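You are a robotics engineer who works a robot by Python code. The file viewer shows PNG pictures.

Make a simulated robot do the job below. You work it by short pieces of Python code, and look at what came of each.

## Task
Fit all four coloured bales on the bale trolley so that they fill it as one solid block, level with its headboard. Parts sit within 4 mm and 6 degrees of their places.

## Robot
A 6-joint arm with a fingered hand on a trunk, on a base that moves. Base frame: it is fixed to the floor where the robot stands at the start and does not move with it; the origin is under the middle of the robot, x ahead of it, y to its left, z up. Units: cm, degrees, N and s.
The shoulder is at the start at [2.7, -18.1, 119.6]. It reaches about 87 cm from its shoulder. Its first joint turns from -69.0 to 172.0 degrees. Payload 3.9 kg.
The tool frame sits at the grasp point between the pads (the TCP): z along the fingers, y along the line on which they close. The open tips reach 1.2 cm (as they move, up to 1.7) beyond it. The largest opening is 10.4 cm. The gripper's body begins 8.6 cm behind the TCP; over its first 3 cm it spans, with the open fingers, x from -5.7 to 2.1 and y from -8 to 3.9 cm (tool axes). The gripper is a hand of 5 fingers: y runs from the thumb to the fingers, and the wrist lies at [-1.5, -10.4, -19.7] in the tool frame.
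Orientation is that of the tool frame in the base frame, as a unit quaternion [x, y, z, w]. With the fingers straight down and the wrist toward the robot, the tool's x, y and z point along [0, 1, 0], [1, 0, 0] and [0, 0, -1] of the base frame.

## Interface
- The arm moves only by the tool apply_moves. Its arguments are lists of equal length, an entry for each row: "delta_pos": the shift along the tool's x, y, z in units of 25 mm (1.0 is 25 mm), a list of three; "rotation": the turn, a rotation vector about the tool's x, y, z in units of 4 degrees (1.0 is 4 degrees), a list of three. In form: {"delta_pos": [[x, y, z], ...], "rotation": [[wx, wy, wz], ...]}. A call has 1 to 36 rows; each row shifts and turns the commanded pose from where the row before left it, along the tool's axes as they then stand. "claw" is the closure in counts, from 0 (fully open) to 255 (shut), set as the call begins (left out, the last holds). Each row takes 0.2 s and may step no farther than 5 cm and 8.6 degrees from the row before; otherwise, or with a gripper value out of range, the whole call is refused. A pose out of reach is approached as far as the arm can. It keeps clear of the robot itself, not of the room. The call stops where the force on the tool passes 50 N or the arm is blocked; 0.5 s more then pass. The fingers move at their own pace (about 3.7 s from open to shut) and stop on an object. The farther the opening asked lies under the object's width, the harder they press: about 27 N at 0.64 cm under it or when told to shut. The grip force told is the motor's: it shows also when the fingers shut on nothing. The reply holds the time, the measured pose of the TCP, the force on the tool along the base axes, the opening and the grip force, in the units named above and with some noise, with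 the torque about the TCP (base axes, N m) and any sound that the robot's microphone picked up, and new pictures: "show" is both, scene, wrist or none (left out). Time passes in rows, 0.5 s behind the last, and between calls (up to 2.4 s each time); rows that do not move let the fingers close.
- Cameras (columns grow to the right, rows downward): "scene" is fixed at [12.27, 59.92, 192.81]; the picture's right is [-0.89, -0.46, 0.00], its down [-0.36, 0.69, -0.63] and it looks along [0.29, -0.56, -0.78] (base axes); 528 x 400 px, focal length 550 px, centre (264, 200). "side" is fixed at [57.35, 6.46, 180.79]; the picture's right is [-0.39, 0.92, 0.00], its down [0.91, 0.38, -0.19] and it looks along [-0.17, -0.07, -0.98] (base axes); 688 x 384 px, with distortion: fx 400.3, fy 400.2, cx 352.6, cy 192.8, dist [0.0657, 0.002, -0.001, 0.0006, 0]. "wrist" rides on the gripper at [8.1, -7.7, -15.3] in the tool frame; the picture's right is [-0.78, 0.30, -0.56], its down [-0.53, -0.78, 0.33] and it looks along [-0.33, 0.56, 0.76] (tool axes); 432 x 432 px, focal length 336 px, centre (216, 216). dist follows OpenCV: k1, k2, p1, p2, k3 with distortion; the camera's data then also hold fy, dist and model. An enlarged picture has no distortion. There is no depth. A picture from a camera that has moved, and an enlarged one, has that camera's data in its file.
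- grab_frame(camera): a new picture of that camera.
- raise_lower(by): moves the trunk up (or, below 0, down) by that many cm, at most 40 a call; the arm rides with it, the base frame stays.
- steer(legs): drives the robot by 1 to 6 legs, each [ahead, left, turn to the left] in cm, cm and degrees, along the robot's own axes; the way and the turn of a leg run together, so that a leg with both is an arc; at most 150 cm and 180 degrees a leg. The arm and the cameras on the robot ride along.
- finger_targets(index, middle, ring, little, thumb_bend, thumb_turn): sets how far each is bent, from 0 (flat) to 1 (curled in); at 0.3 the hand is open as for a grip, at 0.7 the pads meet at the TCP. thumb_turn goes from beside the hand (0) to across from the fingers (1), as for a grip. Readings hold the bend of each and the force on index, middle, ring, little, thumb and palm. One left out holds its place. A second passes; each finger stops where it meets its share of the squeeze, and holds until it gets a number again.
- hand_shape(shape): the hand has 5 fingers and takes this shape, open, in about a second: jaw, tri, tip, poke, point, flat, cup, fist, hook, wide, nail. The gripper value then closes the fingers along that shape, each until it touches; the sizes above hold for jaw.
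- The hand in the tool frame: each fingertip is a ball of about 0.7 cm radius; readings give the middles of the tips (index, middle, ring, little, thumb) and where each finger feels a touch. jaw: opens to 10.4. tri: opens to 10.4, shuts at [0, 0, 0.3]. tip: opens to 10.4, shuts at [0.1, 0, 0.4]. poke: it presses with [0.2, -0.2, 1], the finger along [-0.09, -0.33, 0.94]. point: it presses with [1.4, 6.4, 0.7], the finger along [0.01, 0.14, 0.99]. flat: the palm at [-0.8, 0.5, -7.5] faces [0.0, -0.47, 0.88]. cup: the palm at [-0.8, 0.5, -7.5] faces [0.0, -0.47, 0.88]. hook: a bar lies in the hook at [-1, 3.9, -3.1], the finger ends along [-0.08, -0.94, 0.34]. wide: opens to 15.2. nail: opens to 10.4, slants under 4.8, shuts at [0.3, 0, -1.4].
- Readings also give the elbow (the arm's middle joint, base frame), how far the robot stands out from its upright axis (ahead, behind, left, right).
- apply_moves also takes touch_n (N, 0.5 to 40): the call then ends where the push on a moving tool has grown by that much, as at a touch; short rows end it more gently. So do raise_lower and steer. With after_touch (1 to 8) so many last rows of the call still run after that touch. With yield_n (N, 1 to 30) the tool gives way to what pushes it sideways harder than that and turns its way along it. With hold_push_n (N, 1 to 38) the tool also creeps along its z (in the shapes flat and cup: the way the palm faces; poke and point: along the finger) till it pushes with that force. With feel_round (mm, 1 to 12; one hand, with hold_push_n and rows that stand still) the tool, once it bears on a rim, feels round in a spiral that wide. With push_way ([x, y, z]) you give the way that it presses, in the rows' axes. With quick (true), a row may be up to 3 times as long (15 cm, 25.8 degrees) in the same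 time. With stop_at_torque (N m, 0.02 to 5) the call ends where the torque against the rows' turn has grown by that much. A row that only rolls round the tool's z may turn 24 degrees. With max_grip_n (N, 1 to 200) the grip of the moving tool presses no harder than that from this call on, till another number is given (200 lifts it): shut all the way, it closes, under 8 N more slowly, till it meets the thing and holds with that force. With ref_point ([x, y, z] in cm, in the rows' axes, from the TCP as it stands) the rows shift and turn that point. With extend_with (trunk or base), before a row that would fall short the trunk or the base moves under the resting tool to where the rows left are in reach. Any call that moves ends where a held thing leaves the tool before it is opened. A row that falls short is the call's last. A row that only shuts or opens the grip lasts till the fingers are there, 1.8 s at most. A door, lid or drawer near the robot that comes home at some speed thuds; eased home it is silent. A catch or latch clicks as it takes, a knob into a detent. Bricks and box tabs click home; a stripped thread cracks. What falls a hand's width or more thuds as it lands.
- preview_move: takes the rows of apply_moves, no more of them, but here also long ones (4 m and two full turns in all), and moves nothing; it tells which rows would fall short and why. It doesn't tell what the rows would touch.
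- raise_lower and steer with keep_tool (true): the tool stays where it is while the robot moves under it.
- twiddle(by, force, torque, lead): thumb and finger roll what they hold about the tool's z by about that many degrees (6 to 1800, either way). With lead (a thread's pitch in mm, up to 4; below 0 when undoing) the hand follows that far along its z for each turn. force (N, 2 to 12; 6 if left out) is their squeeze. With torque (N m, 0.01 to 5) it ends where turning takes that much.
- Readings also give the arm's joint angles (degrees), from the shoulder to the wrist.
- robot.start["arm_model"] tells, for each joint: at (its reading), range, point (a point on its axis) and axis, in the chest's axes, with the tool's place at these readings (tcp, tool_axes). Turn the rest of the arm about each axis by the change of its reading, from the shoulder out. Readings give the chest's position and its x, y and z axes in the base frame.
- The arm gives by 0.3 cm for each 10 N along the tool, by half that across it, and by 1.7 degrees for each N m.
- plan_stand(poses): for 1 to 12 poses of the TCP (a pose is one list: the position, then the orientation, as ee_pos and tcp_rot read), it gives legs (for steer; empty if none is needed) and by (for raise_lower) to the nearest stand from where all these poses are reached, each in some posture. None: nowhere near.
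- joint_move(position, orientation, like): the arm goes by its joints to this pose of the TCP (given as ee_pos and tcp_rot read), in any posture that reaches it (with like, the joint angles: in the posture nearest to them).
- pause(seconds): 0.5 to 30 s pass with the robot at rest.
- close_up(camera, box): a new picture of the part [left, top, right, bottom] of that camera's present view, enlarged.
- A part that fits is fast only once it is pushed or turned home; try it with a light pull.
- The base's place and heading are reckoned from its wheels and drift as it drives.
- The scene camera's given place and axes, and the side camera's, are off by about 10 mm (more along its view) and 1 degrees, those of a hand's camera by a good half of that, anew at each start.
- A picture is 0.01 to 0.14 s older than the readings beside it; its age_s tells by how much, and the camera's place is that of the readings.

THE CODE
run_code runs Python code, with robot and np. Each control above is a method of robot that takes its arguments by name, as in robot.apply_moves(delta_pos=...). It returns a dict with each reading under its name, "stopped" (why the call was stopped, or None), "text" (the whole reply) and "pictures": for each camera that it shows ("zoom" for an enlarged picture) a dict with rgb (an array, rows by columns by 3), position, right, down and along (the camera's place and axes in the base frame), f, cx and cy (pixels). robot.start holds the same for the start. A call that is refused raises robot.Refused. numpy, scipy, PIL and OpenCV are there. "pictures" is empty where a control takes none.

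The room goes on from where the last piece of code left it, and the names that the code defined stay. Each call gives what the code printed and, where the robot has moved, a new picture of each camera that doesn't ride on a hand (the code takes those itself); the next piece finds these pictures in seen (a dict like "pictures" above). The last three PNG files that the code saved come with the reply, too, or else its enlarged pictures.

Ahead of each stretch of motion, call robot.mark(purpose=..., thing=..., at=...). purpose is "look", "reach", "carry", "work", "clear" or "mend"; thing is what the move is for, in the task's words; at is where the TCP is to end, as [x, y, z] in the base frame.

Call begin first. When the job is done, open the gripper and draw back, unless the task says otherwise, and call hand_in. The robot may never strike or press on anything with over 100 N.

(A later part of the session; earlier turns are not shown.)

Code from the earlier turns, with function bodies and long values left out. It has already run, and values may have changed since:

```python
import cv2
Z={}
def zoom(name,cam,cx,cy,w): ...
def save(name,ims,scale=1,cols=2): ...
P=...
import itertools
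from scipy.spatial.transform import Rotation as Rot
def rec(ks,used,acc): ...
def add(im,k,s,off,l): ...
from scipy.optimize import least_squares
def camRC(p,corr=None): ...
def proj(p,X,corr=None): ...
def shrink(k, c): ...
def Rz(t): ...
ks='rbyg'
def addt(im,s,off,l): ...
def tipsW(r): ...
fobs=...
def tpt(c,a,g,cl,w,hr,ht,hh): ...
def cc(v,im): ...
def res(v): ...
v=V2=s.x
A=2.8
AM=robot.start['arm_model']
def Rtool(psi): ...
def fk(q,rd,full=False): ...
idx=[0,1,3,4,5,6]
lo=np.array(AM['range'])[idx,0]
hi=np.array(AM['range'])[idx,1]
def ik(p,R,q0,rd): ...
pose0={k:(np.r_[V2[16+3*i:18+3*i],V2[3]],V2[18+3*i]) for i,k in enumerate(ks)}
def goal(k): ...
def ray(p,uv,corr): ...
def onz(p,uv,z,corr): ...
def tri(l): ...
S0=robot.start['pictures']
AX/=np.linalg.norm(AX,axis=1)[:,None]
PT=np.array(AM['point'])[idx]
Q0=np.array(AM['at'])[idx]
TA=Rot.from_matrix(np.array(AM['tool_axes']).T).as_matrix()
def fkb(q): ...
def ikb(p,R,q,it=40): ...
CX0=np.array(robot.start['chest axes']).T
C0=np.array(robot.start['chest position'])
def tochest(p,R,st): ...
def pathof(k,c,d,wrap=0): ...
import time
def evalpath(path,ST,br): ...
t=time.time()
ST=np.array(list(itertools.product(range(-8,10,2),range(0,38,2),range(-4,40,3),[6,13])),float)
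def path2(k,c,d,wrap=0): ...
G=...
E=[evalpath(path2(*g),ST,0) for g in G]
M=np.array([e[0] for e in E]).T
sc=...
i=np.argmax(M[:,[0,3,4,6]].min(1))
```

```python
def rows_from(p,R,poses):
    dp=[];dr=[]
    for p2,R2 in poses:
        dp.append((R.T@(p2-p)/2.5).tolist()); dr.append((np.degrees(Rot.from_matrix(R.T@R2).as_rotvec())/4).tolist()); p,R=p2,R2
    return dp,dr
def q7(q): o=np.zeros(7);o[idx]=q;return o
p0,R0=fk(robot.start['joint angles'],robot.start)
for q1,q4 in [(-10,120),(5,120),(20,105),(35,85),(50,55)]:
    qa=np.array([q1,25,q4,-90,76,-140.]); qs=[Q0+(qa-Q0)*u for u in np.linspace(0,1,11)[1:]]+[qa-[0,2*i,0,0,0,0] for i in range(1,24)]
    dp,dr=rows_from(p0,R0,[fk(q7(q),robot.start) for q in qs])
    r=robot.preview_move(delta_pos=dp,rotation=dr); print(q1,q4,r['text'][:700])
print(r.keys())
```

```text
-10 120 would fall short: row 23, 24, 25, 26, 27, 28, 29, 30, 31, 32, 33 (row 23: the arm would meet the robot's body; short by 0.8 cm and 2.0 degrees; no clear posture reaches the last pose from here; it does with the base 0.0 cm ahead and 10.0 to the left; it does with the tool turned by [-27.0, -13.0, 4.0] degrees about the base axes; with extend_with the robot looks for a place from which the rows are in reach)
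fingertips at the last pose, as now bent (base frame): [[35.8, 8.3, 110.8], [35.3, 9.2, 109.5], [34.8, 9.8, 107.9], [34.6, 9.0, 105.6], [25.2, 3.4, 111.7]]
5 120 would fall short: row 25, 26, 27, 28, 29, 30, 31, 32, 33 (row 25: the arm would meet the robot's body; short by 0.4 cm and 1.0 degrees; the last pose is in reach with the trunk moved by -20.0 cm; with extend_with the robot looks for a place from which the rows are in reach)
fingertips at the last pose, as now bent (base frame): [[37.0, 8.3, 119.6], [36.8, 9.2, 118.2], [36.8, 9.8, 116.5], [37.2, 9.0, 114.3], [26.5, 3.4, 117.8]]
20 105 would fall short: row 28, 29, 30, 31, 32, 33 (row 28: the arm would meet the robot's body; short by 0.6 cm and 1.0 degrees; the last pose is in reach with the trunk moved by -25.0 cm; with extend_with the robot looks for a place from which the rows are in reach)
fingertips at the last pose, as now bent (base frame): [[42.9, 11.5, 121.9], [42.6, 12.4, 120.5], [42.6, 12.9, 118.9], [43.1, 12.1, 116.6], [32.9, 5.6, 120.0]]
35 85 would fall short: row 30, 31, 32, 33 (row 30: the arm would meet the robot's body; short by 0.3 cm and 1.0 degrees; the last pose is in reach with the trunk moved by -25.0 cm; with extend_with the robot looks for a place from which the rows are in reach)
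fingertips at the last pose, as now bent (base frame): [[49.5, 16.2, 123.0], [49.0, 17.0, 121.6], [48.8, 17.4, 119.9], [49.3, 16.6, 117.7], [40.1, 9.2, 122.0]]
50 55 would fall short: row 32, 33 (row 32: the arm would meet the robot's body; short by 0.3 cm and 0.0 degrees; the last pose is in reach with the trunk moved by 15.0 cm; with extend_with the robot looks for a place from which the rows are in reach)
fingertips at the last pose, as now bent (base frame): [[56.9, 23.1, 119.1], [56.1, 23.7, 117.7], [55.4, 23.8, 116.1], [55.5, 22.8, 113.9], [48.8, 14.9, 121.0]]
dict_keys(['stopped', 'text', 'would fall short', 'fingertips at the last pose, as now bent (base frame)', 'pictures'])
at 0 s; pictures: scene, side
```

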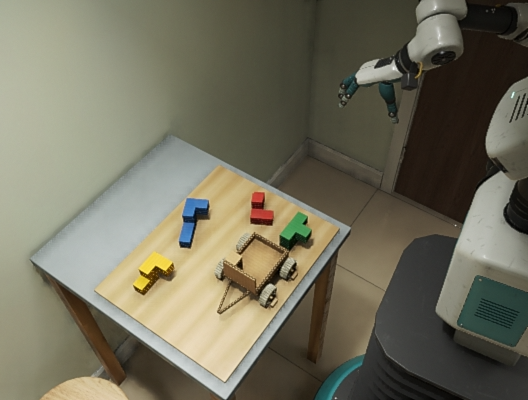

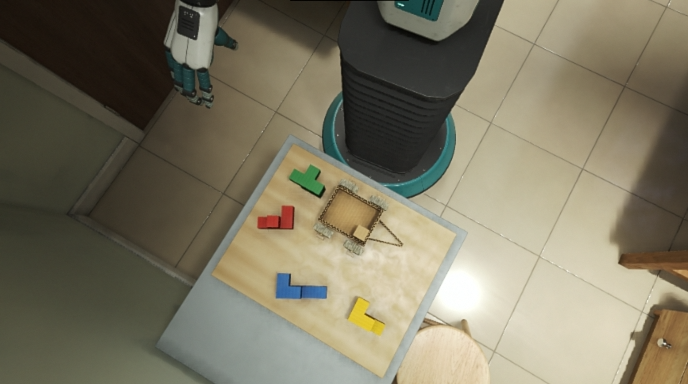

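```python
def marg(qs):
    m=np.minimum(qs-lo,hi-qs).min(-1); m=np.minimum(m,np.abs(qs[...,4])-8); m=np.minimum(m,(qs[...,2]-18)/2); return np.minimum(m,qs[...,1]+3+.32*qs[...,0])
def evalposes(path,ST,br=0):
    q0=np.tile([30,20,90,0,-80,0.] if br==0 else [30,20,90,-180,80,-180.],(len(ST),1)); qs=[];ms=[]
    for i,(p,psi) in enumerate(path):
        q,e=ikb(*tochest(p,Rtool(psi),ST),q0,14); q=(q+180)%360-180; m=marg(q); m[e>.2]=-99; qs.append(q); ms.append(m)
    return np.stack(ms,1),np.stack(qs,1)
def path3(k,c,d,wrap=0):
    p=pathof(k,c,d,wrap); return [p[0],(np.r_[p[0][0][:2],93],p[0][1]),p[5],(np.r_[p[-1][0][:2],97.2],p[-1][1]),p[-1]]
ST=np.array(list(itertools.product(range(-10,10,2),range(0,40,3),range(-5,45,4),[0,7,13])),float)
t=time.time()
G=[('r',(1.5,.5),-90,0),('r',(1.5,.5),0,0),('b',(1.5,.5),-90,0),('b',(1,.5),-180,0),('y',(1,.5),0,0),('y',(1.5,.5),-90,0),('g',(1.5,1),-90,0)]
E=[evalposes(path3(*g),ST,0) for g in G]; M=np.array([e[0].min(1) for e in E]).T
for sel in ([0,3,4,6],[0,3,4],[1,3,4],[0,3],[3,4],[4,6],[0,6],[4],[5],[2],[0,3,6]):
    sc=M[:,sel].min(1); print(sel)
    for i in np.argsort(-sc)[:4]: print(ST[i],M[i].round(0),E[4][0][i].round(0),E[6][0][i].round(0))
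print(time.time()-t)
```

```text
[0, 3, 4, 6]
[ 6. 27. -5.  7.] [ -6. -99. -49.  -2.   4. -13.   4.] [ 4. 14.  8.  7. 12.] [18. 11.  7.  6.  4.]
[ 4. 21.  7. 13.] [ -6.  -2. -44.  12.  -0.  -7.   3.] [-0. 16. 20.  8.  8.] [22. 12.  7.  5.  3.]
[ 8. 27. -5. 13.] [ -7. -99. -42.   3.  -0. -16.   2.] [-0. 15. 14.  9.  9.] [25. 15.  9.  4.  2.]
[ 2. 15. 15. 13.] [-10.   4. -43.  13.   2.  -8.  -1.] [ 5. 16. 20.  4.  2.] [20.  9.  6.  1. -1.]
[0, 3, 4]
[ 8. 30. -1. 13.] [  7. -99. -45.  15.   7.  -5. -99.] [ 8. 17. 21.  7. 17.] [ 27. -99.   9.  12.  16.]
[ 2. 21. 15. 13.] [  6.   2. -40.  14.   6. -11. -99.] [ 6. 17. 28.  6. 16.] [ 24. -99. -99.  12.  16.]
[ 4. 24. 11. 13.] [  8.  -0. -42.  16.   5.  -9. -99.] [10. 19. 27.  5. 15.] [ 23. -99. -99.  10.  17.]
[ 8. 33. -5.  7.] [  7. -99. -52.  13.   5.  -6. -99.] [11. 10. 12.  5. 12.] [-99. -99. -99.  10.  16.]
[1, 3, 4]
[ 0. 12. 23. 13.] [-99.  13. -37.  13.   6. -15. -99.] [ 6. 17. 27.  8.  7.] [ 19. -99.   5.   8.   5.]
[-2.  9. 31. 13.] [-99.  19. -28.  13.   6. -21. -99.] [ 6. 17. 28.  7. 13.] [ 19. -99.   4.  14.  12.]
[ 0. 15. 23. 13.] [-99.  12. -34.  14.   6. -16. -99.] [ 8. 18. 27.  6. 16.] [ 21. -99.   4.  12.  13.]
[ 2. 15. 19. 13.] [ -5.   9. -40.  13.   6. -12. -99.] [12. 20. 26.  6.  7.] [ 19. -99.   3.   7.   5.]
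[0, 3]
[ 8. 36. -1. 13.] [ 11. -99. -43.  13. -99.  -3. -99.] [-99.  14.  29. -99.  21.] [ 20. -99. -99.  15.  23.]
[ 8. 39. -1. 13.] [ 13. -99. -42.  11. -99.  -3. -99.] [-99.  11.  32. -99.  24.] [ 12. -99. -99.  17.  26.]
[ 4. 27.  7. 13.] [ 11. -99. -44.  12. -99.  -7. -99.] [-99.  15.  27.   8.  17.] [ 28. -99. -99.  13.  20.]
[ 6. 33.  3. 13.] [ 11. -99. -43.  13. -99.  -6. -99.] [-99.  14.  30. -99.  20.] [ 20. -99. -99.  14.  23.]
[3, 4]
[-2.  3. 39. 13.] [-99. -99. -21.  11.   8. -26. -99.] [12. 20. 26.  8.  8.] [ 17. -99.   3.  13.   9.]
[-2.  6. 35. 13.] [-99. -99. -24.  12.   7. -23. -99.] [10. 19. 26.  7. 10.] [ 18. -99.   3.  14.  10.]
[ 8. 30. -1. 13.] [  7. -99. -45.  15.   7.  -5. -99.] [ 8. 17. 21.  7. 17.] [ 27. -99.   9.  12.  16.]
[ 6. 24.  3. 13.] [ -5.  -4. -45.  14.   7. -10. -99.] [ 7. 17. 19.  7. 11.] [ 23. -99.   6.   7.   5.]
[4, 6]
[ 6. 27. -5.  7.] [ -6. -99. -49.  -2.   4. -13.   4.] [ 4. 14.  8.  7. 12.] [18. 11.  7.  6.  4.]
[-2.  0. 43. 13.] [-99. -99. -17.  11.   7. -28.   3.] [14. 21. 25.  8.  7.] [16.  4.  3. 12.  9.]
[ 0.  9. 27. 13.] [-99.  17. -34.  13.   4. -17.   3.] [11. 19. 27.  7.  4.] [18.  6.  4.  5.  3.]
[-2.  3. 35. 13.] [-99.  18. -27.  12.   3. -22.   4.] [ 6. 17. 29.  6.  3.] [17.  6.  6.  7.  4.]
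[0, 6]
[-10.  21.  19.  13.] [ 22. -99. -99. -99. -99. -99.  25.] [-99. -99.  34.  25.  32.] [38. 29. 25. 29. 28.]
[-4. 30.  7. 13.] [ 21. -99. -99. -99. -99.  -2.  25.] [-99. -99.  29.  24.  32.] [40. 31. 25. 29. 27.]
[-8. 24. 15. 13.] [ 21. -99. -99. -99. -99.  -5.  24.] [-99. -99.  32.  24.  32.] [38. 29. 24. 29. 27.]
[-6. 27. 11. 13.] [ 21. -99. -99. -99. -99.  -3.  24.] [-99. -99.  30.  24.  32.] [39. 30. 24. 30. 27.]
[4]
[-2.  3. 39. 13.] [-99. -99. -21.  11.   8. -26. -99.] [12. 20. 26.  8.  8.] [ 17. -99.   3.  13.   9.]
[-2.  6. 35. 13.] [-99. -99. -24.  12.   7. -23. -99.] [10. 19. 26.  7. 10.] [ 18. -99.   3.  14.  10.]
[ 8. 30. -1. 13.] [  7. -99. -45.  15.   7.  -5. -99.] [ 8. 17. 21.  7. 17.] [ 27. -99.   9.  12.  16.]
[-4.  3. 43. 13.] [-99. -99. -14. -99.   7. -29. -99.] [ 8. 18. 27.  7. 17.] [ 18. -99. -99.  14.  19.]
[5]
[-10.  36.  31.  13.] [-99. -99. -99. -99. -99.   9. -99.] [-99. -99. -99. -99. -99.] [-99. -99. -99. -99. -99.]
[-8. 39. 27. 13.] [-99. -99. -99. -99. -99.   9. -99.] [-99. -99.  25. -99. -99.] [-99. -99. -99. -99. -99.]
[ 0. 39. -5. 13.] [-99. -99. -99. -99. -99.   6.  28.] [-99. -99.  25.  31.  35.] [38. 41. 33. 33. 28.]
[ 0. 36. -5. 13.] [ 11. -99. -99. -99. -99.   6.  23.] [-99. -99.  24.  28.  29.] [40. 37. 30. 27. 23.]
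[2]
[-8. 30. 39. 13.] [-99. -99.   8. -99. -99. -99. -99.] [-99. -99. -99. -99. -99.] [-99. -99. -99. -99. -99.]
[-6. 24. 39. 13.] [-99. -99.   7. -99. -99. -99. -99.] [-99.  10. -99. -99. -99.] [-99. -99. -99. -99. -99.]
[-10.  24.  43.  13.] [-99. -99.   7. -99. -99. -99. -99.] [-99. -99. -99. -99. -99.] [-99. -99. -99. -99. -99.]
[-2. 33. 31. 13.] [-99. -99.   6. -99. -99. -99. -99.] [-99.  13. -99. -99. -99.] [-99. -99. -99. -99. -99.]
[0, 3, 6]
[ 6. 33. -5. 13.] [ 11. -99. -40.   4. -99.  -3.  16.] [-99. -99.  20.  15.  23.] [33. 24. 16. 19. 18.]
[ 0. 21. 11. 13.] [  3. -99. -41.   4. -99.  -7.  11.] [-99. -99.  25.  12.  16.] [26. 17. 11. 15. 11.]
[ 4. 30. -1. 13.] [  8. -99. -40.   3. -99.  -2.  15.] [-99. -99.  21.  14.  23.] [31. 22. 15. 19. 16.]
[ 6. 30. -5. 13.] [  2. -99. -40.   6. -99.  -8.  10.] [-99.   1.  18.  13.  17.] [30. 21. 14. 14. 10.]
12.675513744354248
at 0 s; pictures: none, as the robot has not moved
```

```python
from scipy.ndimage import map_coordinates, gaussian_filter1d
GP=0.05
def edges_of(cells):
    cs=set(cells); out=[]
    def occ(p):
        return all(tuple(np.floor((p+np.array(d)*GP*.999)/A).astype(int)) in cs for d in itertools.product((-1,1),repeat=3))
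    for ax in range(3):
        u,w=[i for i in range(3) if i!=ax]; e=np.eye(3)
        for c in itertools.product(range(5),range(3),range(3)):
            c=np.array(c); o={(i,j):tuple((c-e[u]*(1-i)-e[w]*(1-j)).astype(int)) in cs for i in(0,1) for j in(0,1)}
            n=sum(o.values())
            if n not in(1,3): continue
            s=np.sign(sum(np.array([2*i-1,2*j-1]) for (i,j),b in o.items() if b))
            p=c*A+GP*(s[0]*e[u]+s[1]*e[w])-[0,0,GP]
            for f in (.2,.4,.6,.8): out.append((p+e[ax]*A*f,e[ax],n))
    return np.array([o[0] for o in out]),np.array([o[1] for o in out]),np.array([o[2] for o in out])
def boxes_of(cells):
    out=[]
    for c in cells:
        out.append((np.array(c)*A+[GP,GP,0],(np.array(c)+1)*A-[GP,GP,2*GP]))
        for e in np.eye(3,dtype=int):
            if tuple(c+e) in cells: out.append((np.array(c)*A+[GP,GP,0],(np.array(c)+e+1)*A-[GP,GP,2*GP]))
    return np.array(out)
ED={k:edges_of(P[k]) for k in P}; BX={k:boxes_of(P[k]) for k in P}
c_,w_,hr_,hh_=.05,.6,1.72,5.52
BX['t']=np.array([((-c_-w_,-c_-w_,-.6),(4*A+c_+w_,-c_,hr_)),((-c_-w_,3*A+c_,-.6),(4*A+c_+w_,3*A+c_+w_,hr_)),((-c_-w_,-c_,-.6),(-c_,3*A+c_,hr_)),((4*A+c_,-c_,-.6),(4*A+c_+w_,3*A+c_,hh_)),((3*A+GP,GP,0),(4*A-GP,A-GP,5.5)),((-c_,-c_,-.6),(4*A+c_,3*A+c_,0))])
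def seg(a,b):
    a=np.array(a,float);b=np.array(b,float);L=np.linalg.norm(b-a);n=max(int(L/.56),2);return [(a+(b-a)*(i+1)/(n),(b-a)/L,1) for i in range(n-1)]
x1,y1=4*A+c_,3*A+c_
l=seg((-c_,-c_,hr_),(x1,-c_,hr_))+seg((-c_,y1,hr_),(x1,y1,hr_))+seg((-c_,-c_,hr_),(-c_,y1,hr_))+seg((x1,-c_,hh_),(x1,y1,hh_))+seg((x1+w_,-c_,hh_),(x1+w_,y1,hh_))+seg((x1,y1,hr_),(x1,y1,hh_))+seg((-c_-w_,y1+w_,hr_),(x1+w_,y1+w_,hr_))+seg((-c_-w_,-c_-w_,hr_),(x1+w_,-c_-w_,hr_))+seg((-c_-w_,-c_,hr_),(-c_-w_,y1,hr_))+seg((-c_,-c_,0),(x1,-c_,0))+seg((-c_,y1,0),(x1,y1,0))+seg((-c_,-c_,0),(-c_,y1,0))+seg((x1,-c_,0),(x1,y1,0))
ce=edges_of([(3,0,0),(3,0,1)]); kp=ce[0][:,0]<4*A-.1
ED['t']=tuple(np.concatenate([np.array([o[i] for o in l]),ce[i][kp]]) for i in range(3))
def visible(C,X,W):
    vis=np.ones(len(X),bool)
    for k,(o,R) in W.items():
        c=R.T@(C-o); d=(X-o)@R-c; d[np.abs(d)<1e-9]=1e-9
        t1=(BX[k][None,:,0]+.01-c)/d[:,None]; t2=(BX[k][None,:,1]-.01-c)/d[:,None]
        tn=np.minimum(t1,t2).max(2); tf=np.maximum(t1,t2).min(2)
        vis&=~((tn<tf)&(tn<1)&(tf>0)).any(1)
    return vis
def iscol(k,c):
    r,g,b=[c[...,i]+1. for i in range(3)]
    if k=='r': return (r>1.9*g)
    if k=='b': return (b>1.25*r)&(b>1.1*g)
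    if k=='g': return (g>1.4*r)&(g>1.3*b)
    if k=='y': return (r>2.9*b)&(g>.55*r)&(r>g)
    return (r>1.25*b)&(r>g)&(r<1.9*g)
def pj(cam,X):
    R,C,p=cam; q=(np.atleast_2d(X)-C)@R.T
    return np.c_[p['cx']+p['f']*q[:,0]/q[:,2],p['cy']+p['f']*q[:,1]/q[:,2]]
def match(cam,k,W,rng):
    R,C,p=cam;o,Ro=W[k];L,D,N=ED[k];X=L@Ro.T+o;Dw=D@Ro.T
    u=pj(cam,X);t=pj(cam,X+Dw*.22)-u;tl=np.linalg.norm(t,axis=1);n=np.c_[-t[:,1],t[:,0]]/(tl[:,None]+1e-9)
    sc=p['f']/np.linalg.norm(X.mean(0)-C); r=max(rng*sc,2.5); sg=max(1,sc*.02); H,Wd=p['rgb'].shape[:2]
    ok=visible(C,X,W)&(u[:,0]>6)&(u[:,1]>6)&(u[:,0]<Wd-6)&(u[:,1]<H-6)&(tl>.06*sc)&((X-C)@R[2]>3)
    I=np.where(ok)[0]
    if not len(I): return L[I],u[I],n[I],sc
    ss=np.arange(-r-4*sg,r+4*sg,.5);pts=u[I,None,None]+ss[None,:,None,None]*n[I,None,None]+np.linspace(-1,1,9)[None,None,:,None]*t[I,None,None]-.5
    raw=np.stack([map_coordinates(p['rgb'][...,c].astype(float),[pts[...,1],pts[...,0]],order=1,mode='nearest') for c in range(3)],-1)
    pr=raw.mean(2); g=np.linalg.norm(gaussian_filter1d(pr,1.4*sg,axis=1,order=1),axis=2)*sg
    m=int(6*sg); col=iscol(k,gaussian_filter1d(pr,2*sg,axis=1)); good=np.roll(col,m,1)|np.roll(col,-m,1)
    pk=(g>=np.roll(g,1,1))&(g>=np.roll(g,-1,1))&good&(np.abs(ss)<=r)[None]
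    sco=g*pk*np.exp(-.5*(ss/r)**2); j=sco.argmax(1); a=np.arange(len(I)); keep=sco[a,j]>3; j=np.clip(j,1,len(ss)-2)
    dn=g[a,j-1]-2*g[a,j]+g[a,j+1]; off=ss[j]+.25*(g[a,j-1]-g[a,j+1])/np.where(dn<-1e-6,dn,-1e9)
    return L[I][keep],(u[I]+off[:,None]*n[I])[keep],n[I][keep],sc
def draw(cam,W,keys=None,s=2,tips=None):
    im=cv2.resize(cam[2]['rgb'],None,fx=s,fy=s,interpolation=cv2.INTER_CUBIC)
    for k in keys or W:
        o,R=W[k];X=ED[k][0]@R.T+o;D=ED[k][1]@R.T;v=visible(cam[1],X,W)&((X-cam[1])@cam[0][2]>3)
        for a,b in zip(pj(cam,X[v]-D[v]*.1),pj(cam,X[v]+D[v]*.1)):
            if np.abs(a).max()<5000: cv2.line(im,tuple(((a*s-.5)*16).astype(int).tolist()),tuple(((b*s-.5)*16).astype(int).tolist()),(255,255,255),1,cv2.LINE_AA,4)
    if tips is not None:
        for X in tips:
            a=pj(cam,X)[0]; cv2.circle(im,tuple(((a*s-.5)*16).astype(int).tolist()),int(16*s*.7*cam[2]['f']/((X-cam[1])@cam[0][2])),(255,0,255),1,cv2.LINE_AA,4)
    return im
def unpack(v):
    W={k:(np.r_[v[16+3*i:18+3*i],v[3]],Rz(v[18+3*i])) for i,k in enumerate(ks)}; W['t']=(v[34:37].copy(),Rz(v[37])); return W
pairs=[(c+k,k) for c in('sc_','si_') for k in ks]+[('w_r','r'),('w_b','b'),('w_g','g'),('sc_t1','t'),('si_t1','t')]
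v=V2.copy()
for rng in (.15,.08):
    W=unpack(v); MM0=[(im,k,match(camRC(Z[im],cc(v,im))+(Z[im],),k,W,rng)) for im,k in pairs]
    def res2(v):
        W=unpack(v);out=[]
        for im,k,(L,u,n,sc) in MM0: out.append(((proj(Z[im],L@W[k][1].T+W[k][0],cc(v,im))-u)*n).sum(1)/sc/.03)
        for im,X,p,sg in fobs: out.append((proj(Z[im],X,cc(v,im))[0]-p)/sg)
        return np.r_[np.concatenate(out),v[4:16]/np.array([.6,.6,1.2,.6,.6,.6]*2),v[28:34]/np.array([.35,.35,.6,.35,.35,.35]),v[:3]-V2[:3],v[38:]-V2[38:]]
    s=least_squares(res2,v,loss='soft_l1'); v=s.x
V3=v;W=unpack(v)
print(v[3],v[4:10],v[10:16],v[28:34],v[16:28].reshape(4,3),v[34:38],np.std(s.fun),len(s.fun),sep='\n')
save('a.png',[draw(camRC(Z[im],cc(v,im))+(Z[im],),W,s=1.5) for im in ['sc_t1','sc_y','w_r','sc_g']])
save('b.png',[draw(camRC(Z[im],cc(v,im))+(Z[im],),W,s=2) for im in ['si_t1','si_r']],cols=1)
```

```text
81.36921017056287
[-0.12   0.562  0.952  0.254  0.553 -0.651]
[ 0.345  0.65   0.684  0.165 -0.116 -0.512]
[-0.603  0.245  0.298 -0.476  0.082  0.437]
[[ 57.386 -17.857 111.109]
 [ 70.178  -6.609 110.512]
 [ 68.333  10.088  84.831]
 [ 43.789 -15.266  82.972]]
[49.751 -4.147 85.519 82.621]
0.8201064065437327
1226
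at 0 s; pictures: a.png, b.png
```

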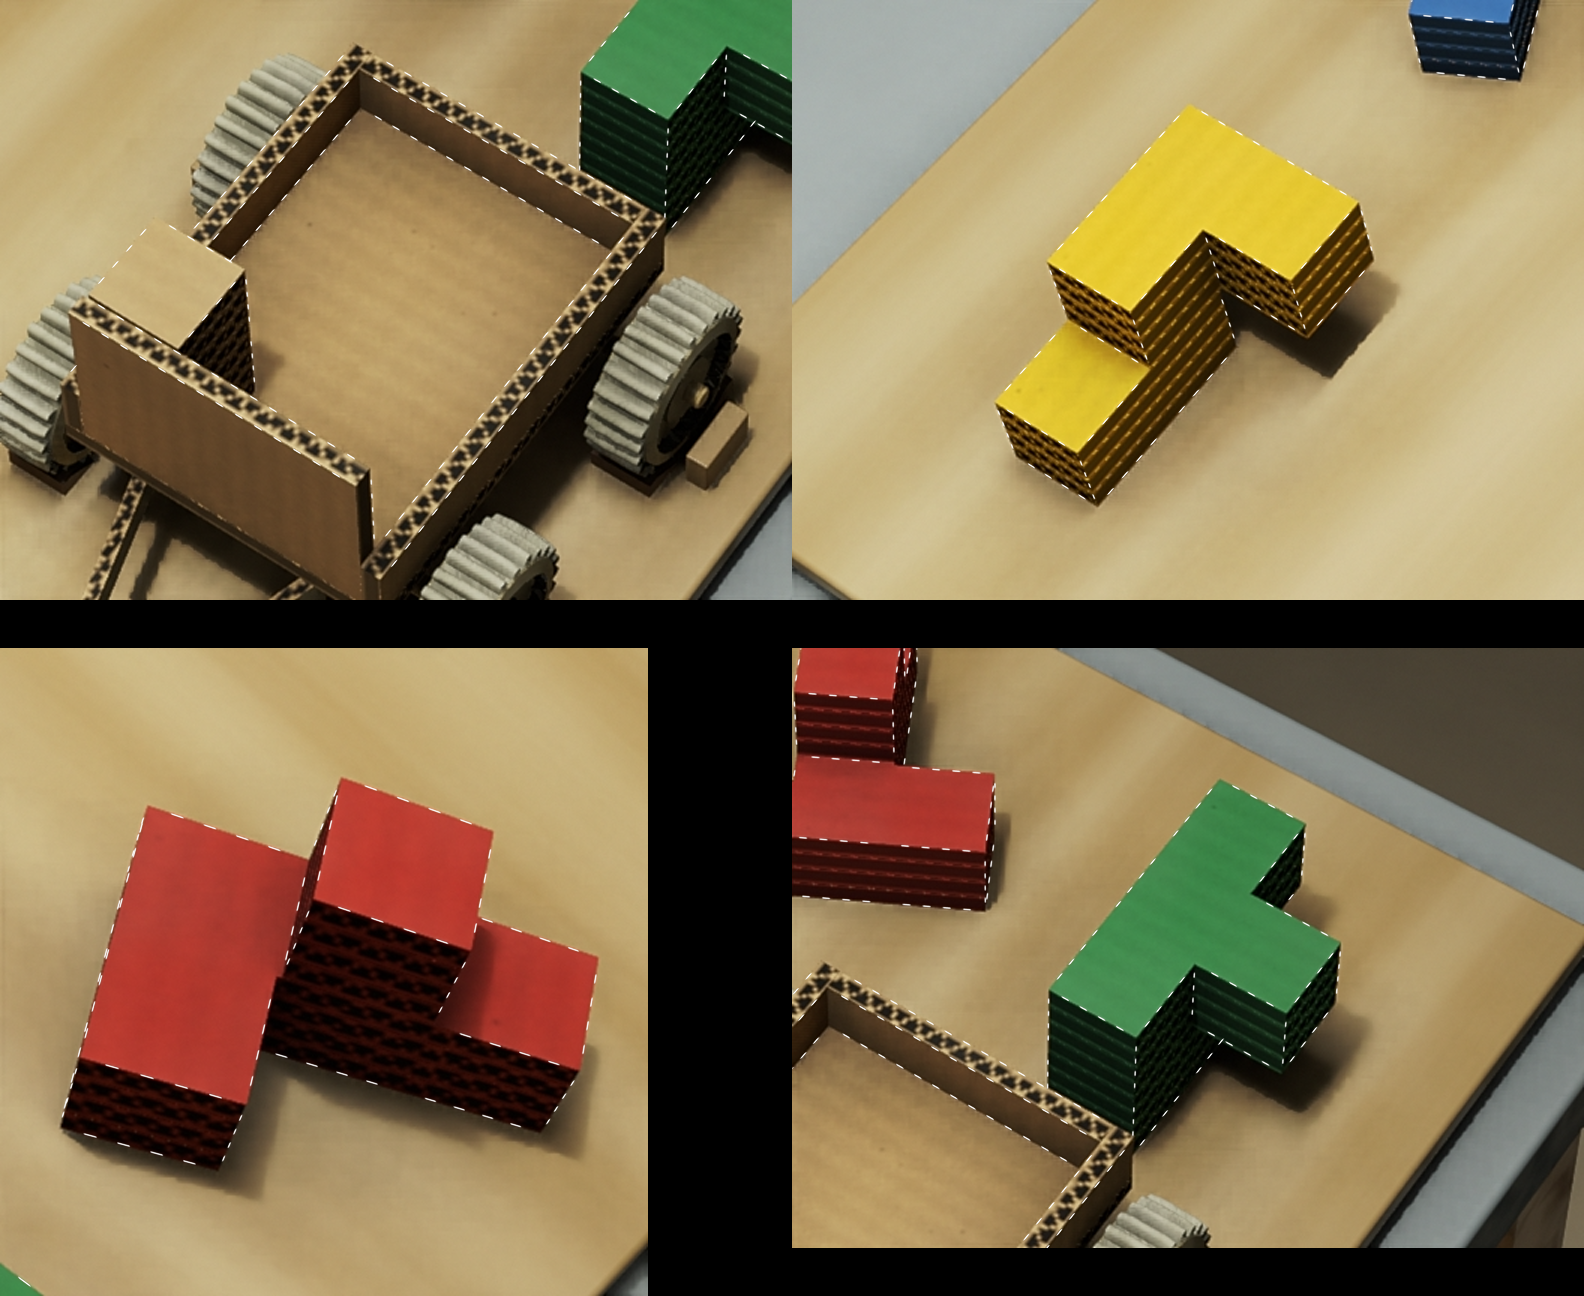

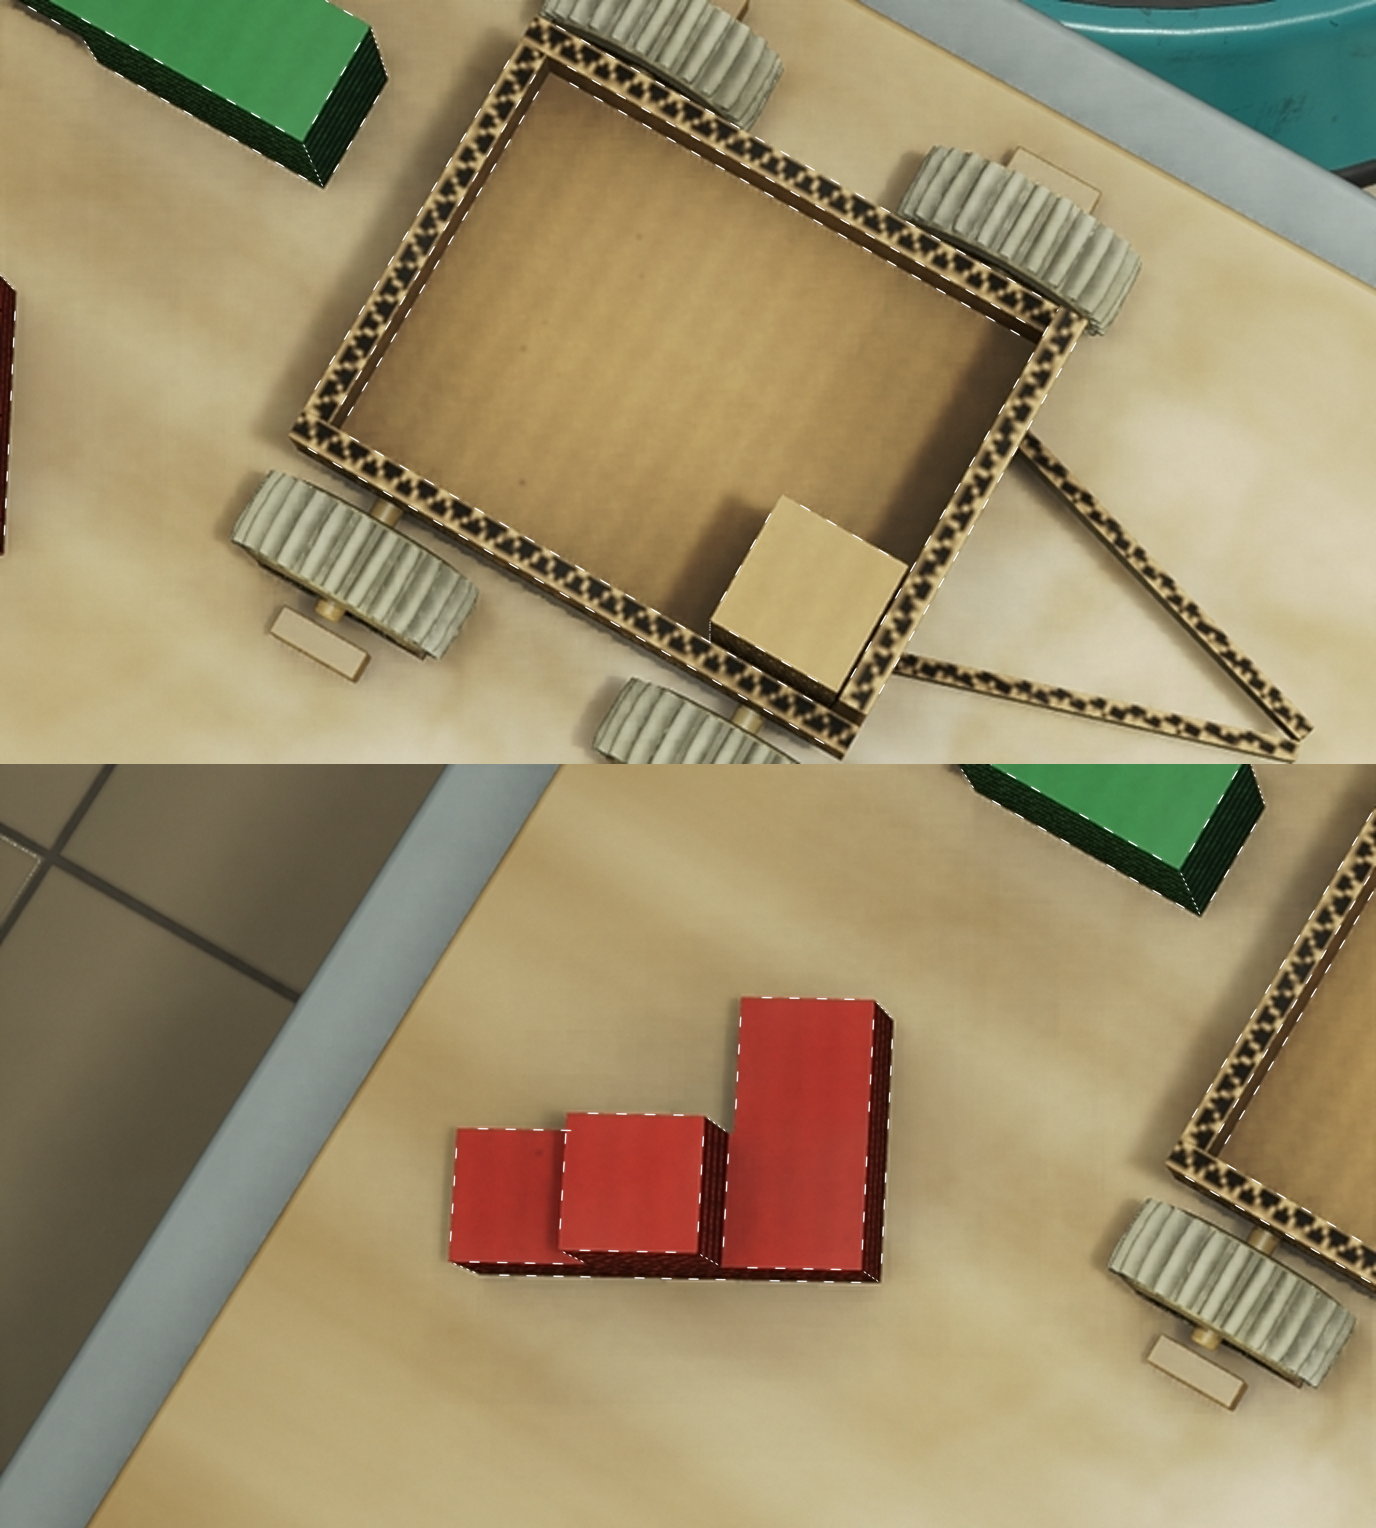

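```python
pose0={k:(np.r_[V3[16+3*i:18+3*i],V3[3]],V3[18+3*i]) for i,k in enumerate(ks)}; TO,TT=V3[34:37].copy(),V3[37]
ST=np.array(list(itertools.product(np.arange(1,6.1,.5),range(18,28),range(7,19),[13,14.5])),float)
E=[evalposes(path3(*G[j]),ST,0) for j in (0,3,4)]; M=np.array([e[0].min(1) for e in E]).T
for i in np.argsort(-M.min(1))[:12]: print(ST[i],[e[0][i].round(0) for e in E])
i=np.where((ST==[3.5,23,12,13]).all(1))[0][0]
for e in E: print(e[1][i].round(0),e[0][i].round(0))
st=ST[i:i+1]; p=pathof(*G[0])[0]; qq,e=ikb(*tochest(np.r_[p[0][:2],96],Rtool(p[1]),st),E[0][1][i][1:2]); print(qq,e)
qs=Q0+(qq-Q0)*np.linspace(0,1,11)[:,None]; pp,RR,ps,_=fkb(qs); Cx=Rz(12)@CX0; c=Rz(12)@C0+[3.5,23,13]
print(np.c_[pp@Cx.T+c,ps[:,2]@Cx.T+c].round(0))
```

```text
[ 5.5 27.   8.  14.5] [array([36., 37., 20., 10., 11.]), array([15., 21., 26., 19., 27.]), array([ 9., 19., 28.,  8., 17.])]
[ 5.  26.   9.  14.5] [array([37., 36., 19., 10., 10.]), array([15., 21., 26., 19., 26.]), array([ 8., 18., 28.,  7., 17.])]
[ 4.5 25.  10.  14.5] [array([37., 35., 18., 11.,  8.]), array([15., 21., 26., 18., 26.]), array([ 8., 18., 28.,  7., 17.])]
[ 6.  27.   7.  14.5] [array([36., 39., 19., 10.,  9.]), array([16., 22., 26., 19., 26.]), array([10., 19., 28.,  7., 17.])]
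[ 4.5 26.  10.  14.5] [array([36., 34., 20., 11., 11.]), array([15., 21., 26., 19., 27.]), array([ 7., 18., 29.,  8., 17.])]
[ 5.5 26.   8.  14.5] [array([37., 38., 18., 10.,  8.]), array([15., 21., 26., 18., 26.]), array([ 9., 19., 28.,  7., 17.])]
[ 4.5 27.   8.  13. ] [array([36., 39., 19., 10., 12.]), array([15., 21., 26., 19., 27.]), array([ 7., 17., 29.,  7., 16.])]
[ 3.5 23.  13.  14.5] [array([35., 29., 18., 11.,  7.]), array([15., 21., 26., 17., 25.]), array([ 8., 18., 28.,  7., 17.])]
[ 5.5 27.   7.  14.5] [array([36., 40., 19., 11., 10.]), array([14., 21., 27., 20., 27.]), array([ 7., 18., 29.,  8., 18.])]
[ 4.  24.  12.  14.5] [array([36., 29., 19., 11.,  8.]), array([15., 21., 25., 18., 25.]), array([ 9., 19., 28.,  7., 17.])]
[ 4.  24.  11.  14.5] [array([38., 34., 18., 11.,  7.]), array([14., 20., 26., 18., 26.]), array([ 7., 18., 28.,  7., 17.])]
[ 5.  25.   9.  14.5] [array([37., 37., 18., 10.,  7.]), array([15., 21., 26., 18., 26.]), array([ 9., 19., 28.,  7., 17.])]
[[ -8.  53.  96.  55. -46.  -6.]
 [-16.  70. 105.  60. -39.   9.]
 [-26.  75. 127.  29. -51.  57.]
 [ -3.   8. 134.  -6. -93.  21.]
 [ -8.   6. 125.  -7. -79.  22.]] [38. 31. 17. 10.  7.]
[[ 40.   7.  49. -31. -78.  82.]
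 [ 40.   8.  60. -29. -88.  76.]
 [  8.  27. 119.  19. -85.  17.]
 [ -3.  53. 127.  79. -77. -40.]
 [ -4.  41. 120.  70. -81. -49.]] [16. 21. 25. 17. 24.]
[[ 53.  10.  38.  43. -83. -84.]
 [ 50.  11.  56.  44. -94. -74.]
 [ 13.  27. 117.  40. -87. -11.]
 [-18.  38. 139.  10. -82.  46.]
 [-19.  26. 129.   3. -73.  37.]] [10. 19. 27.  5. 15.]
[[-33.405  92.85  107.701  61.706 -18.88   26.875]] [1.436]
[[ 43.   3. 125.  17. -26. 138.]
 [ 41.   9. 126.  18. -26. 138.]
 [ 40.  14. 129.  19. -26. 137.]
 [ 43.  17. 132.  19. -26. 137.]
 [ 48.  16. 135.  20. -26. 136.]
 [ 55.  13. 135.  20. -26. 136.]
 [ 61.   8. 130.  20. -26. 135.]
 [ 65.   2. 123.  20. -26. 134.]
 [ 65.  -4. 114.  20. -26. 133.]
 [ 61.  -9. 104.  20. -26. 133.]
 [ 55. -13.  96.  20. -26. 132.]]
at 0 s; pictures: none, as the robot has not moved
```

```python
def marg(qs):
    m=np.minimum(qs-lo,hi-qs).min(-1); m=np.minimum(m,np.abs(qs[...,4])-8); m=np.minimum(m,(qs[...,2]-18)/2); m=np.minimum(m,(85-qs[...,1])/3); return np.minimum(m,qs[...,1]+3+.32*qs[...,0])
def path4(g,z1,z2,z3):
    p=pathof(*g); return [p[0],(np.r_[p[0][0][:2],z1],p[0][1]),(np.r_[p[4][0][:2],z2],p[4][1]),(np.r_[p[-1][0][:2],z3],p[-1][1]),p[-1]]
ST=np.array(list(itertools.product(np.arange(1,8.1,.5),range(18,31),range(0,17),[15])),float)
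E=[evalposes(path4(G[j],*z),ST,0) for j,z in ((0,(93,93.5,93.5)),(3,(94,97,97.3)),(4,(94,97,96.5)))]; M=np.array([e[0].min(1) for e in E]).T
for i in np.argsort(-M.min(1))[:12]: print(ST[i],[e[0][i].round(0) for e in E])
i=np.argmax(M.min(1))
for e in E: print(e[1][i].round(0),e[0][i].round(0))
```

```text
[ 8. 30.  3. 15.] [array([13.,  9., 10., 14., 12.]), array([16., 21., 22., 11., 15.]), array([10., 17., 21.,  9., 17.])]
[ 7.5 29.   4.  15. ] [array([13.,  9., 11., 12., 10.]), array([16., 21., 23., 11., 15.]), array([10., 17., 21.,  9., 18.])]
[ 7. 28.  5. 15.] [array([13.,  9., 11., 10.,  9.]), array([15., 21., 23., 12., 16.]), array([10., 18., 21.,  9., 18.])]
[ 7.5 30.   4.  15. ] [array([12.,  9., 10., 15., 13.]), array([15., 22., 22., 10., 14.]), array([ 9., 17., 21., 10., 17.])]
[ 8. 29.  3. 15.] [array([13., 10., 11., 10.,  9.]), array([16., 20., 23., 12., 16.]), array([11., 17., 22.,  9., 17.])]
[ 8. 30.  2. 15.] [array([13., 10., 11., 12., 10.]), array([15., 20., 23., 12., 16.]), array([ 9., 17., 22., 10., 18.])]
[ 7. 29.  5. 15.] [array([12.,  9., 10., 14., 12.]), array([15., 22., 22., 10., 15.]), array([ 9., 18., 21.,  9., 17.])]
[ 8. 29.  4. 15.] [array([12.,  9., 10., 12., 10.]), array([17., 21., 22., 11., 15.]), array([12., 16., 21.,  8., 17.])]
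[ 6.5 28.   6.  15. ] [array([12.,  8., 10., 12., 10.]), array([15., 22., 22., 11., 15.]), array([ 9., 18., 21.,  9., 18.])]
[ 7.5 29.   3.  15. ] [array([13., 10., 12., 11.,  9.]), array([15., 20., 23., 12., 16.]), array([ 8., 17., 22.,  9., 18.])]
[ 6. 27.  7. 15.] [array([12.,  8., 10., 11.,  9.]), array([15., 22., 22., 11., 15.]), array([ 8., 19., 21.,  9., 18.])]
[ 8. 30.  4. 15.] [array([12.,  8.,  9., 14., 13.]), array([17., 22., 22., 10., 14.]), array([12., 16., 20.,  9., 16.])]
[[  2.  47.  87.  62. -52. -26.]
 [ -2.  57.  97.  66. -52. -16.]
 [-13.  54. 114.  42. -52.  15.]
 [-12.  15. 129.   3. -78.  19.]
 [-13.  13. 125.   2. -72.  18.]] [13.  9. 10. 14. 12.]
[[ 38.   5.  50. -32. -73.  77.]
 [ 38.   6.  63. -30. -84.  69.]
 [ 13.  18. 110.   7. -83.  20.]
 [ -3.  52. 124.  83. -81. -51.]
 [ -3.  40. 116.  73. -85. -60.]] [16. 21. 22. 11. 15.]
[[ 52.   7.  38.  42. -86. -90.]
 [ 48.   8.  59.  44. -98. -79.]
 [ 20.  22. 106.  47. -90. -34.]
 [-27.  50. 135.  15. -65.  49.]
 [-23.  34. 126.  10. -62.  34.]] [10. 17. 21.  9. 17.]
at 0 s; pictures: none, as the robot has not moved
```

```python
print('leg foot',onz(S0['scene'],(318,364),0,V3[4:10]))
pr=pathof(*G[0])[0]
robot.mark(purpose='reach',thing='red bale',at=pr[0].tolist())
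r=robot.raise_lower(by=15); print(r['stopped'])
d=Rz(-2.75)@np.array([6.66,27.7,0])
r=robot.steer(legs=[[float(d[0]),float(d[1]),5.5]]); print(r['stopped'])
r=robot.hand_shape(shape='tri'); print(r['text'])
def ikw(p,R,q0,rd):
    Cx=np.array(rd['chest axes']).T;c=np.array(rd['chest position'])
    q,e=ikb(((p-c)@Cx)[None],(Cx.T@R)[None],np.array([q0],float),30); return q[0],e[0]
qq,e=ikw(np.r_[pr[0][:2],94],Rtool(pr[1]),[0,55,95,60,-50,-15],r); print(qq,e)
qa=np.array(r['joint angles'])[idx]; pp=fkb(qa+(qq-qa)*np.linspace(0,1,11)[:,None])[0]; print((pp@np.array(r['chest axes'])+r['chest position']).round(0))
save('a.png',[robot.grab_frame(camera='wrist')['pictures']['wrist']['rgb']],2)
```

```text
leg foot [ 33.774 -17.47    0.   ]
None
None
t: 6.0
ee_pos: [43.83, 2.81, 127.01]
tcp_rot: [0.674, 0.739, 0.001, -0.001]
force: [0.3, -0.3, -0.1]
torque: [0.0, -0.03, -0.03]
finger_gap: 10.22
grip_force: 0.0
shape: tri
bend: [0.31, 0.3, 0.92, 0.92, 0.3, 0.97]
finger forces: [0.1, 0.0, 0.0, 0.0, 0.0, 0.0]
fingertips: [[0.85, 5.77, 0.35], [-0.9, 5.92, 0.4], [-2.46, -0.78, -4.91], [-3.57, -0.94, -5.6], [-0.04, -5.95, 0.19]]
joint angles: [15.7, 112.7, 0.0, 126.7, -85.3, 59.6, -140.3]
elbow: [11.86, -20.38, 147.96]
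trunk travel left (down, up): [-45.2, 0.6]
robot x, y, heading: [7.12, 28.26, 5.2]
stands out: [42.1, 31.5, 28.4, 57.1]
chest position: [3.95, 27.35, 134.72]
chest axes: [[0.9957, 0.0929, 0.0], [-0.0929, 0.9957, 0.0037], [0.0004, -0.0037, 1.0]]
[ -3.32   55.523  96.755  62.951 -54.203 -12.643] 4.1506754281305604e-14
[[ 44.   3. 127.]
 [ 45.  11. 130.]
 [ 47.  15. 137.]
 [ 51.  14. 144.]
 [ 57.   7. 149.]
 [ 62.  -2. 148.]
 [ 66. -12. 142.]
 [ 68. -19. 131.]
 [ 66. -22. 117.]
 [ 61. -20. 104.]
 [ 55. -14.  94.]]
at 6 s; pictures: scene, side, a.png
```

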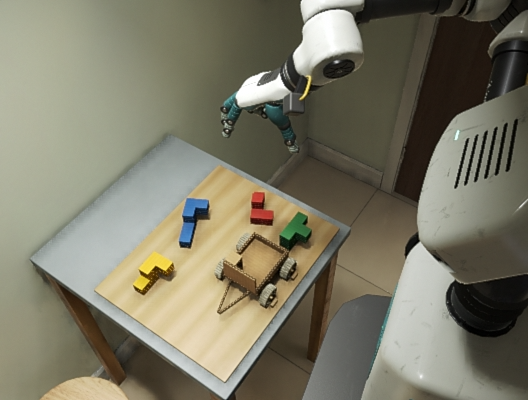

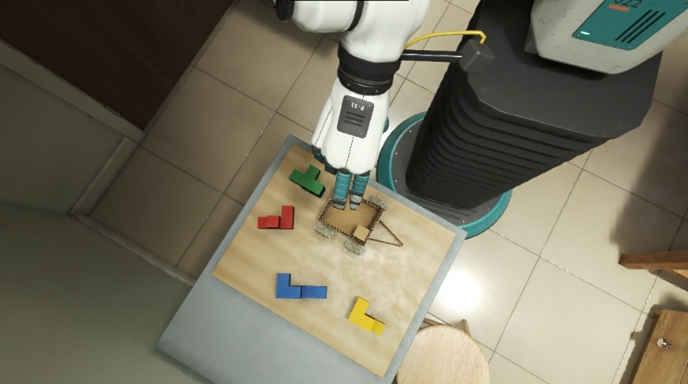

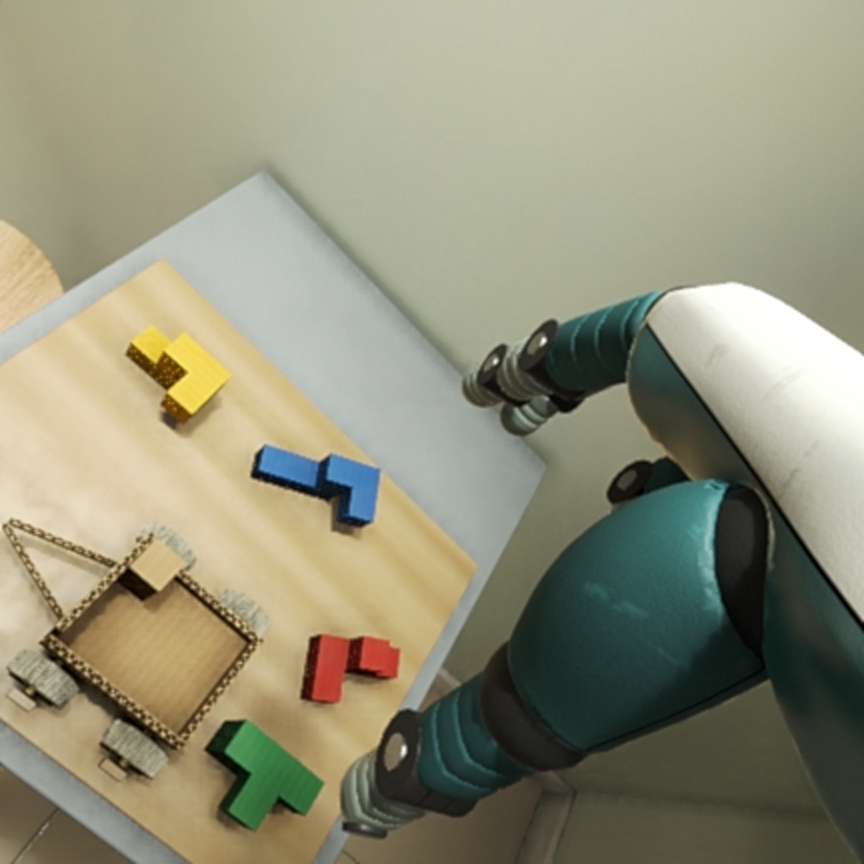

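```python
RD=r
CORR={'scene':V3[4:10].copy(),'side':V3[10:16].copy(),'wrist':V3[28:34].copy()}
SZ={'scene':(528,400),'side':(688,384),'wrist':(432,432)}
def corners(k,W):
    b=BX[k]; return np.array([[bb[i,0],bb[j,1],bb[l,2]] for bb in b for i in(0,1) for j in(0,1) for l in(0,1)])@W[k][1].T+W[k][0]
def shot(cam,X,full=None,corr=None,pad=1.25):
    p=full if full is not None else S0[cam]; u=proj(p,X,CORR[cam] if corr is None else corr); Wd,H=SZ[cam]
    a=np.clip(u.min(0),0,[Wd,H]);b=np.clip(u.max(0),0,[Wd,H]);c=(a+b)/2
    if min(b-a)<3: return None
    w=min(max((b-a)[0]*pad,(b-a)[1]*pad*Wd/H,Wd/6),Wd);h=w*H/Wd
    x0=float(np.clip(c[0]-w/2,0,Wd-w));y0=float(np.clip(c[1]-h/2,0,H-h))
    return robot.close_up(camera=cam,box=[x0,y0,min(x0+w,Wd),min(y0+h,H)])['pictures']['zoom']
def wrist_views(keys,W,corr=None):
    full=robot.grab_frame(camera='wrist')['pictures']['wrist']; out=[]
    for k in keys:
        X=corners(k,W)
        if ((X-full['position'])@full['along']).min()<4: continue
        p=shot('wrist',X,full,corr,1.35)
        if p is not None: out.append((p,k))
    return full,out
def locate(views,W,c0,rngs=(.8,.4,.2,.1)):
    c=c0.copy()
    for rng in rngs:
        MM=[(p,k,match(camRC(p,c)+(p,),k,W,rng)) for p,k in views]
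        f=lambda c:np.r_[np.concatenate([((proj(p,L@W[k][1].T+W[k][0],c)-u)*n).sum(1)/sc/(rng/4) for p,k,(L,u,n,sc) in MM]),(c-c0)/.5]
        s=least_squares(f,c,loss='cauchy'); c=s.x
    print('locate',c,len(s.fun),np.median(np.abs(s.fun))*rng/4)
    return c,MM
full,vw=wrist_views('rbygt',W)
c1,MM1=locate(vw,W,CORR['wrist'])
print(camRC(full,c1)[1]-camRC(full,CORR['wrist'])[1],np.degrees(Rot.from_matrix(camRC(full,c1)[0].T@camRC(full,CORR['wrist'])[0]).as_rotvec()))
WV=[(full,c1,MM1,RD)]
save('a.png',[draw(camRC(p,c1)+(p,),W,s=1.2) for p,k in vw],cols=3)
T1=tipsW(RD)[[0,1,4]]
Z['sc_h1']=shot('scene',T1,pad=1.4);Z['si_h1']=shot('side',T1[:2]+[[0,0,0],[1,0,0]],pad=1.4)
save('b.png',[draw(camRC(Z[n],CORR[c])+(Z[n],),W,s=2,tips=T1) for n,c in(('sc_h1','scene'),('si_h1','side'))],cols=1)
for j,z in ((0,(93,93.5,93.5)),(3,(94,97,97.3)),(4,(94,97,96.5))):
    for p,psi in path4(G[j],*z):
        q,e=ikw(p,Rtool(psi),[30,20,90,0,-80,0],RD); print(G[j][0],q.round(0),round(e,2),round(marg(q)))
```

```text
locate [-0.269  0.346  0.482 -0.541  0.22   0.337] 530 0.009951296125559162
[ 0.157 -0.362  0.011] [0.181 0.008 0.006]
r [  1.  44.  86.  59. -53. -24.] 0.0 14
r [ -3.  54.  95.  62. -54. -14.] 0.0 10
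r [-12.  48. 112.  39. -57.  13.] 0.0 12
r [-11.  11. 126.  -0. -79.  18.] 0.0 10
r [-12.   9. 122.  -1. -74.  18.] 0.0 9
b [ 39.   5.  40. -33. -70.  81.] 0.0 11
b [ 38.   6.  56. -31. -83.  73.] 0.0 19
b [ 12.  16. 105.   4. -82.  20.] 0.0 23
b [ -2.  46. 122.  78. -86. -50.] 0.0 13
b [ -3.  36. 113.  70. -87. -60.] 0.0 16
y [ 51.   7.  32.  42. -82. -91.] 0.74 7
y [ 50.   8.  48.  42. -94. -81.] 0.0 15
y [ 19.  20. 101.  44. -90. -34.] 0.0 22
y [-22.  38. 133.  13. -74.  39.] 0.0 11
y [-21.  28. 124.   8. -66.  30.] 0.0 19
at 6 s; pictures: a.png, b.png
```

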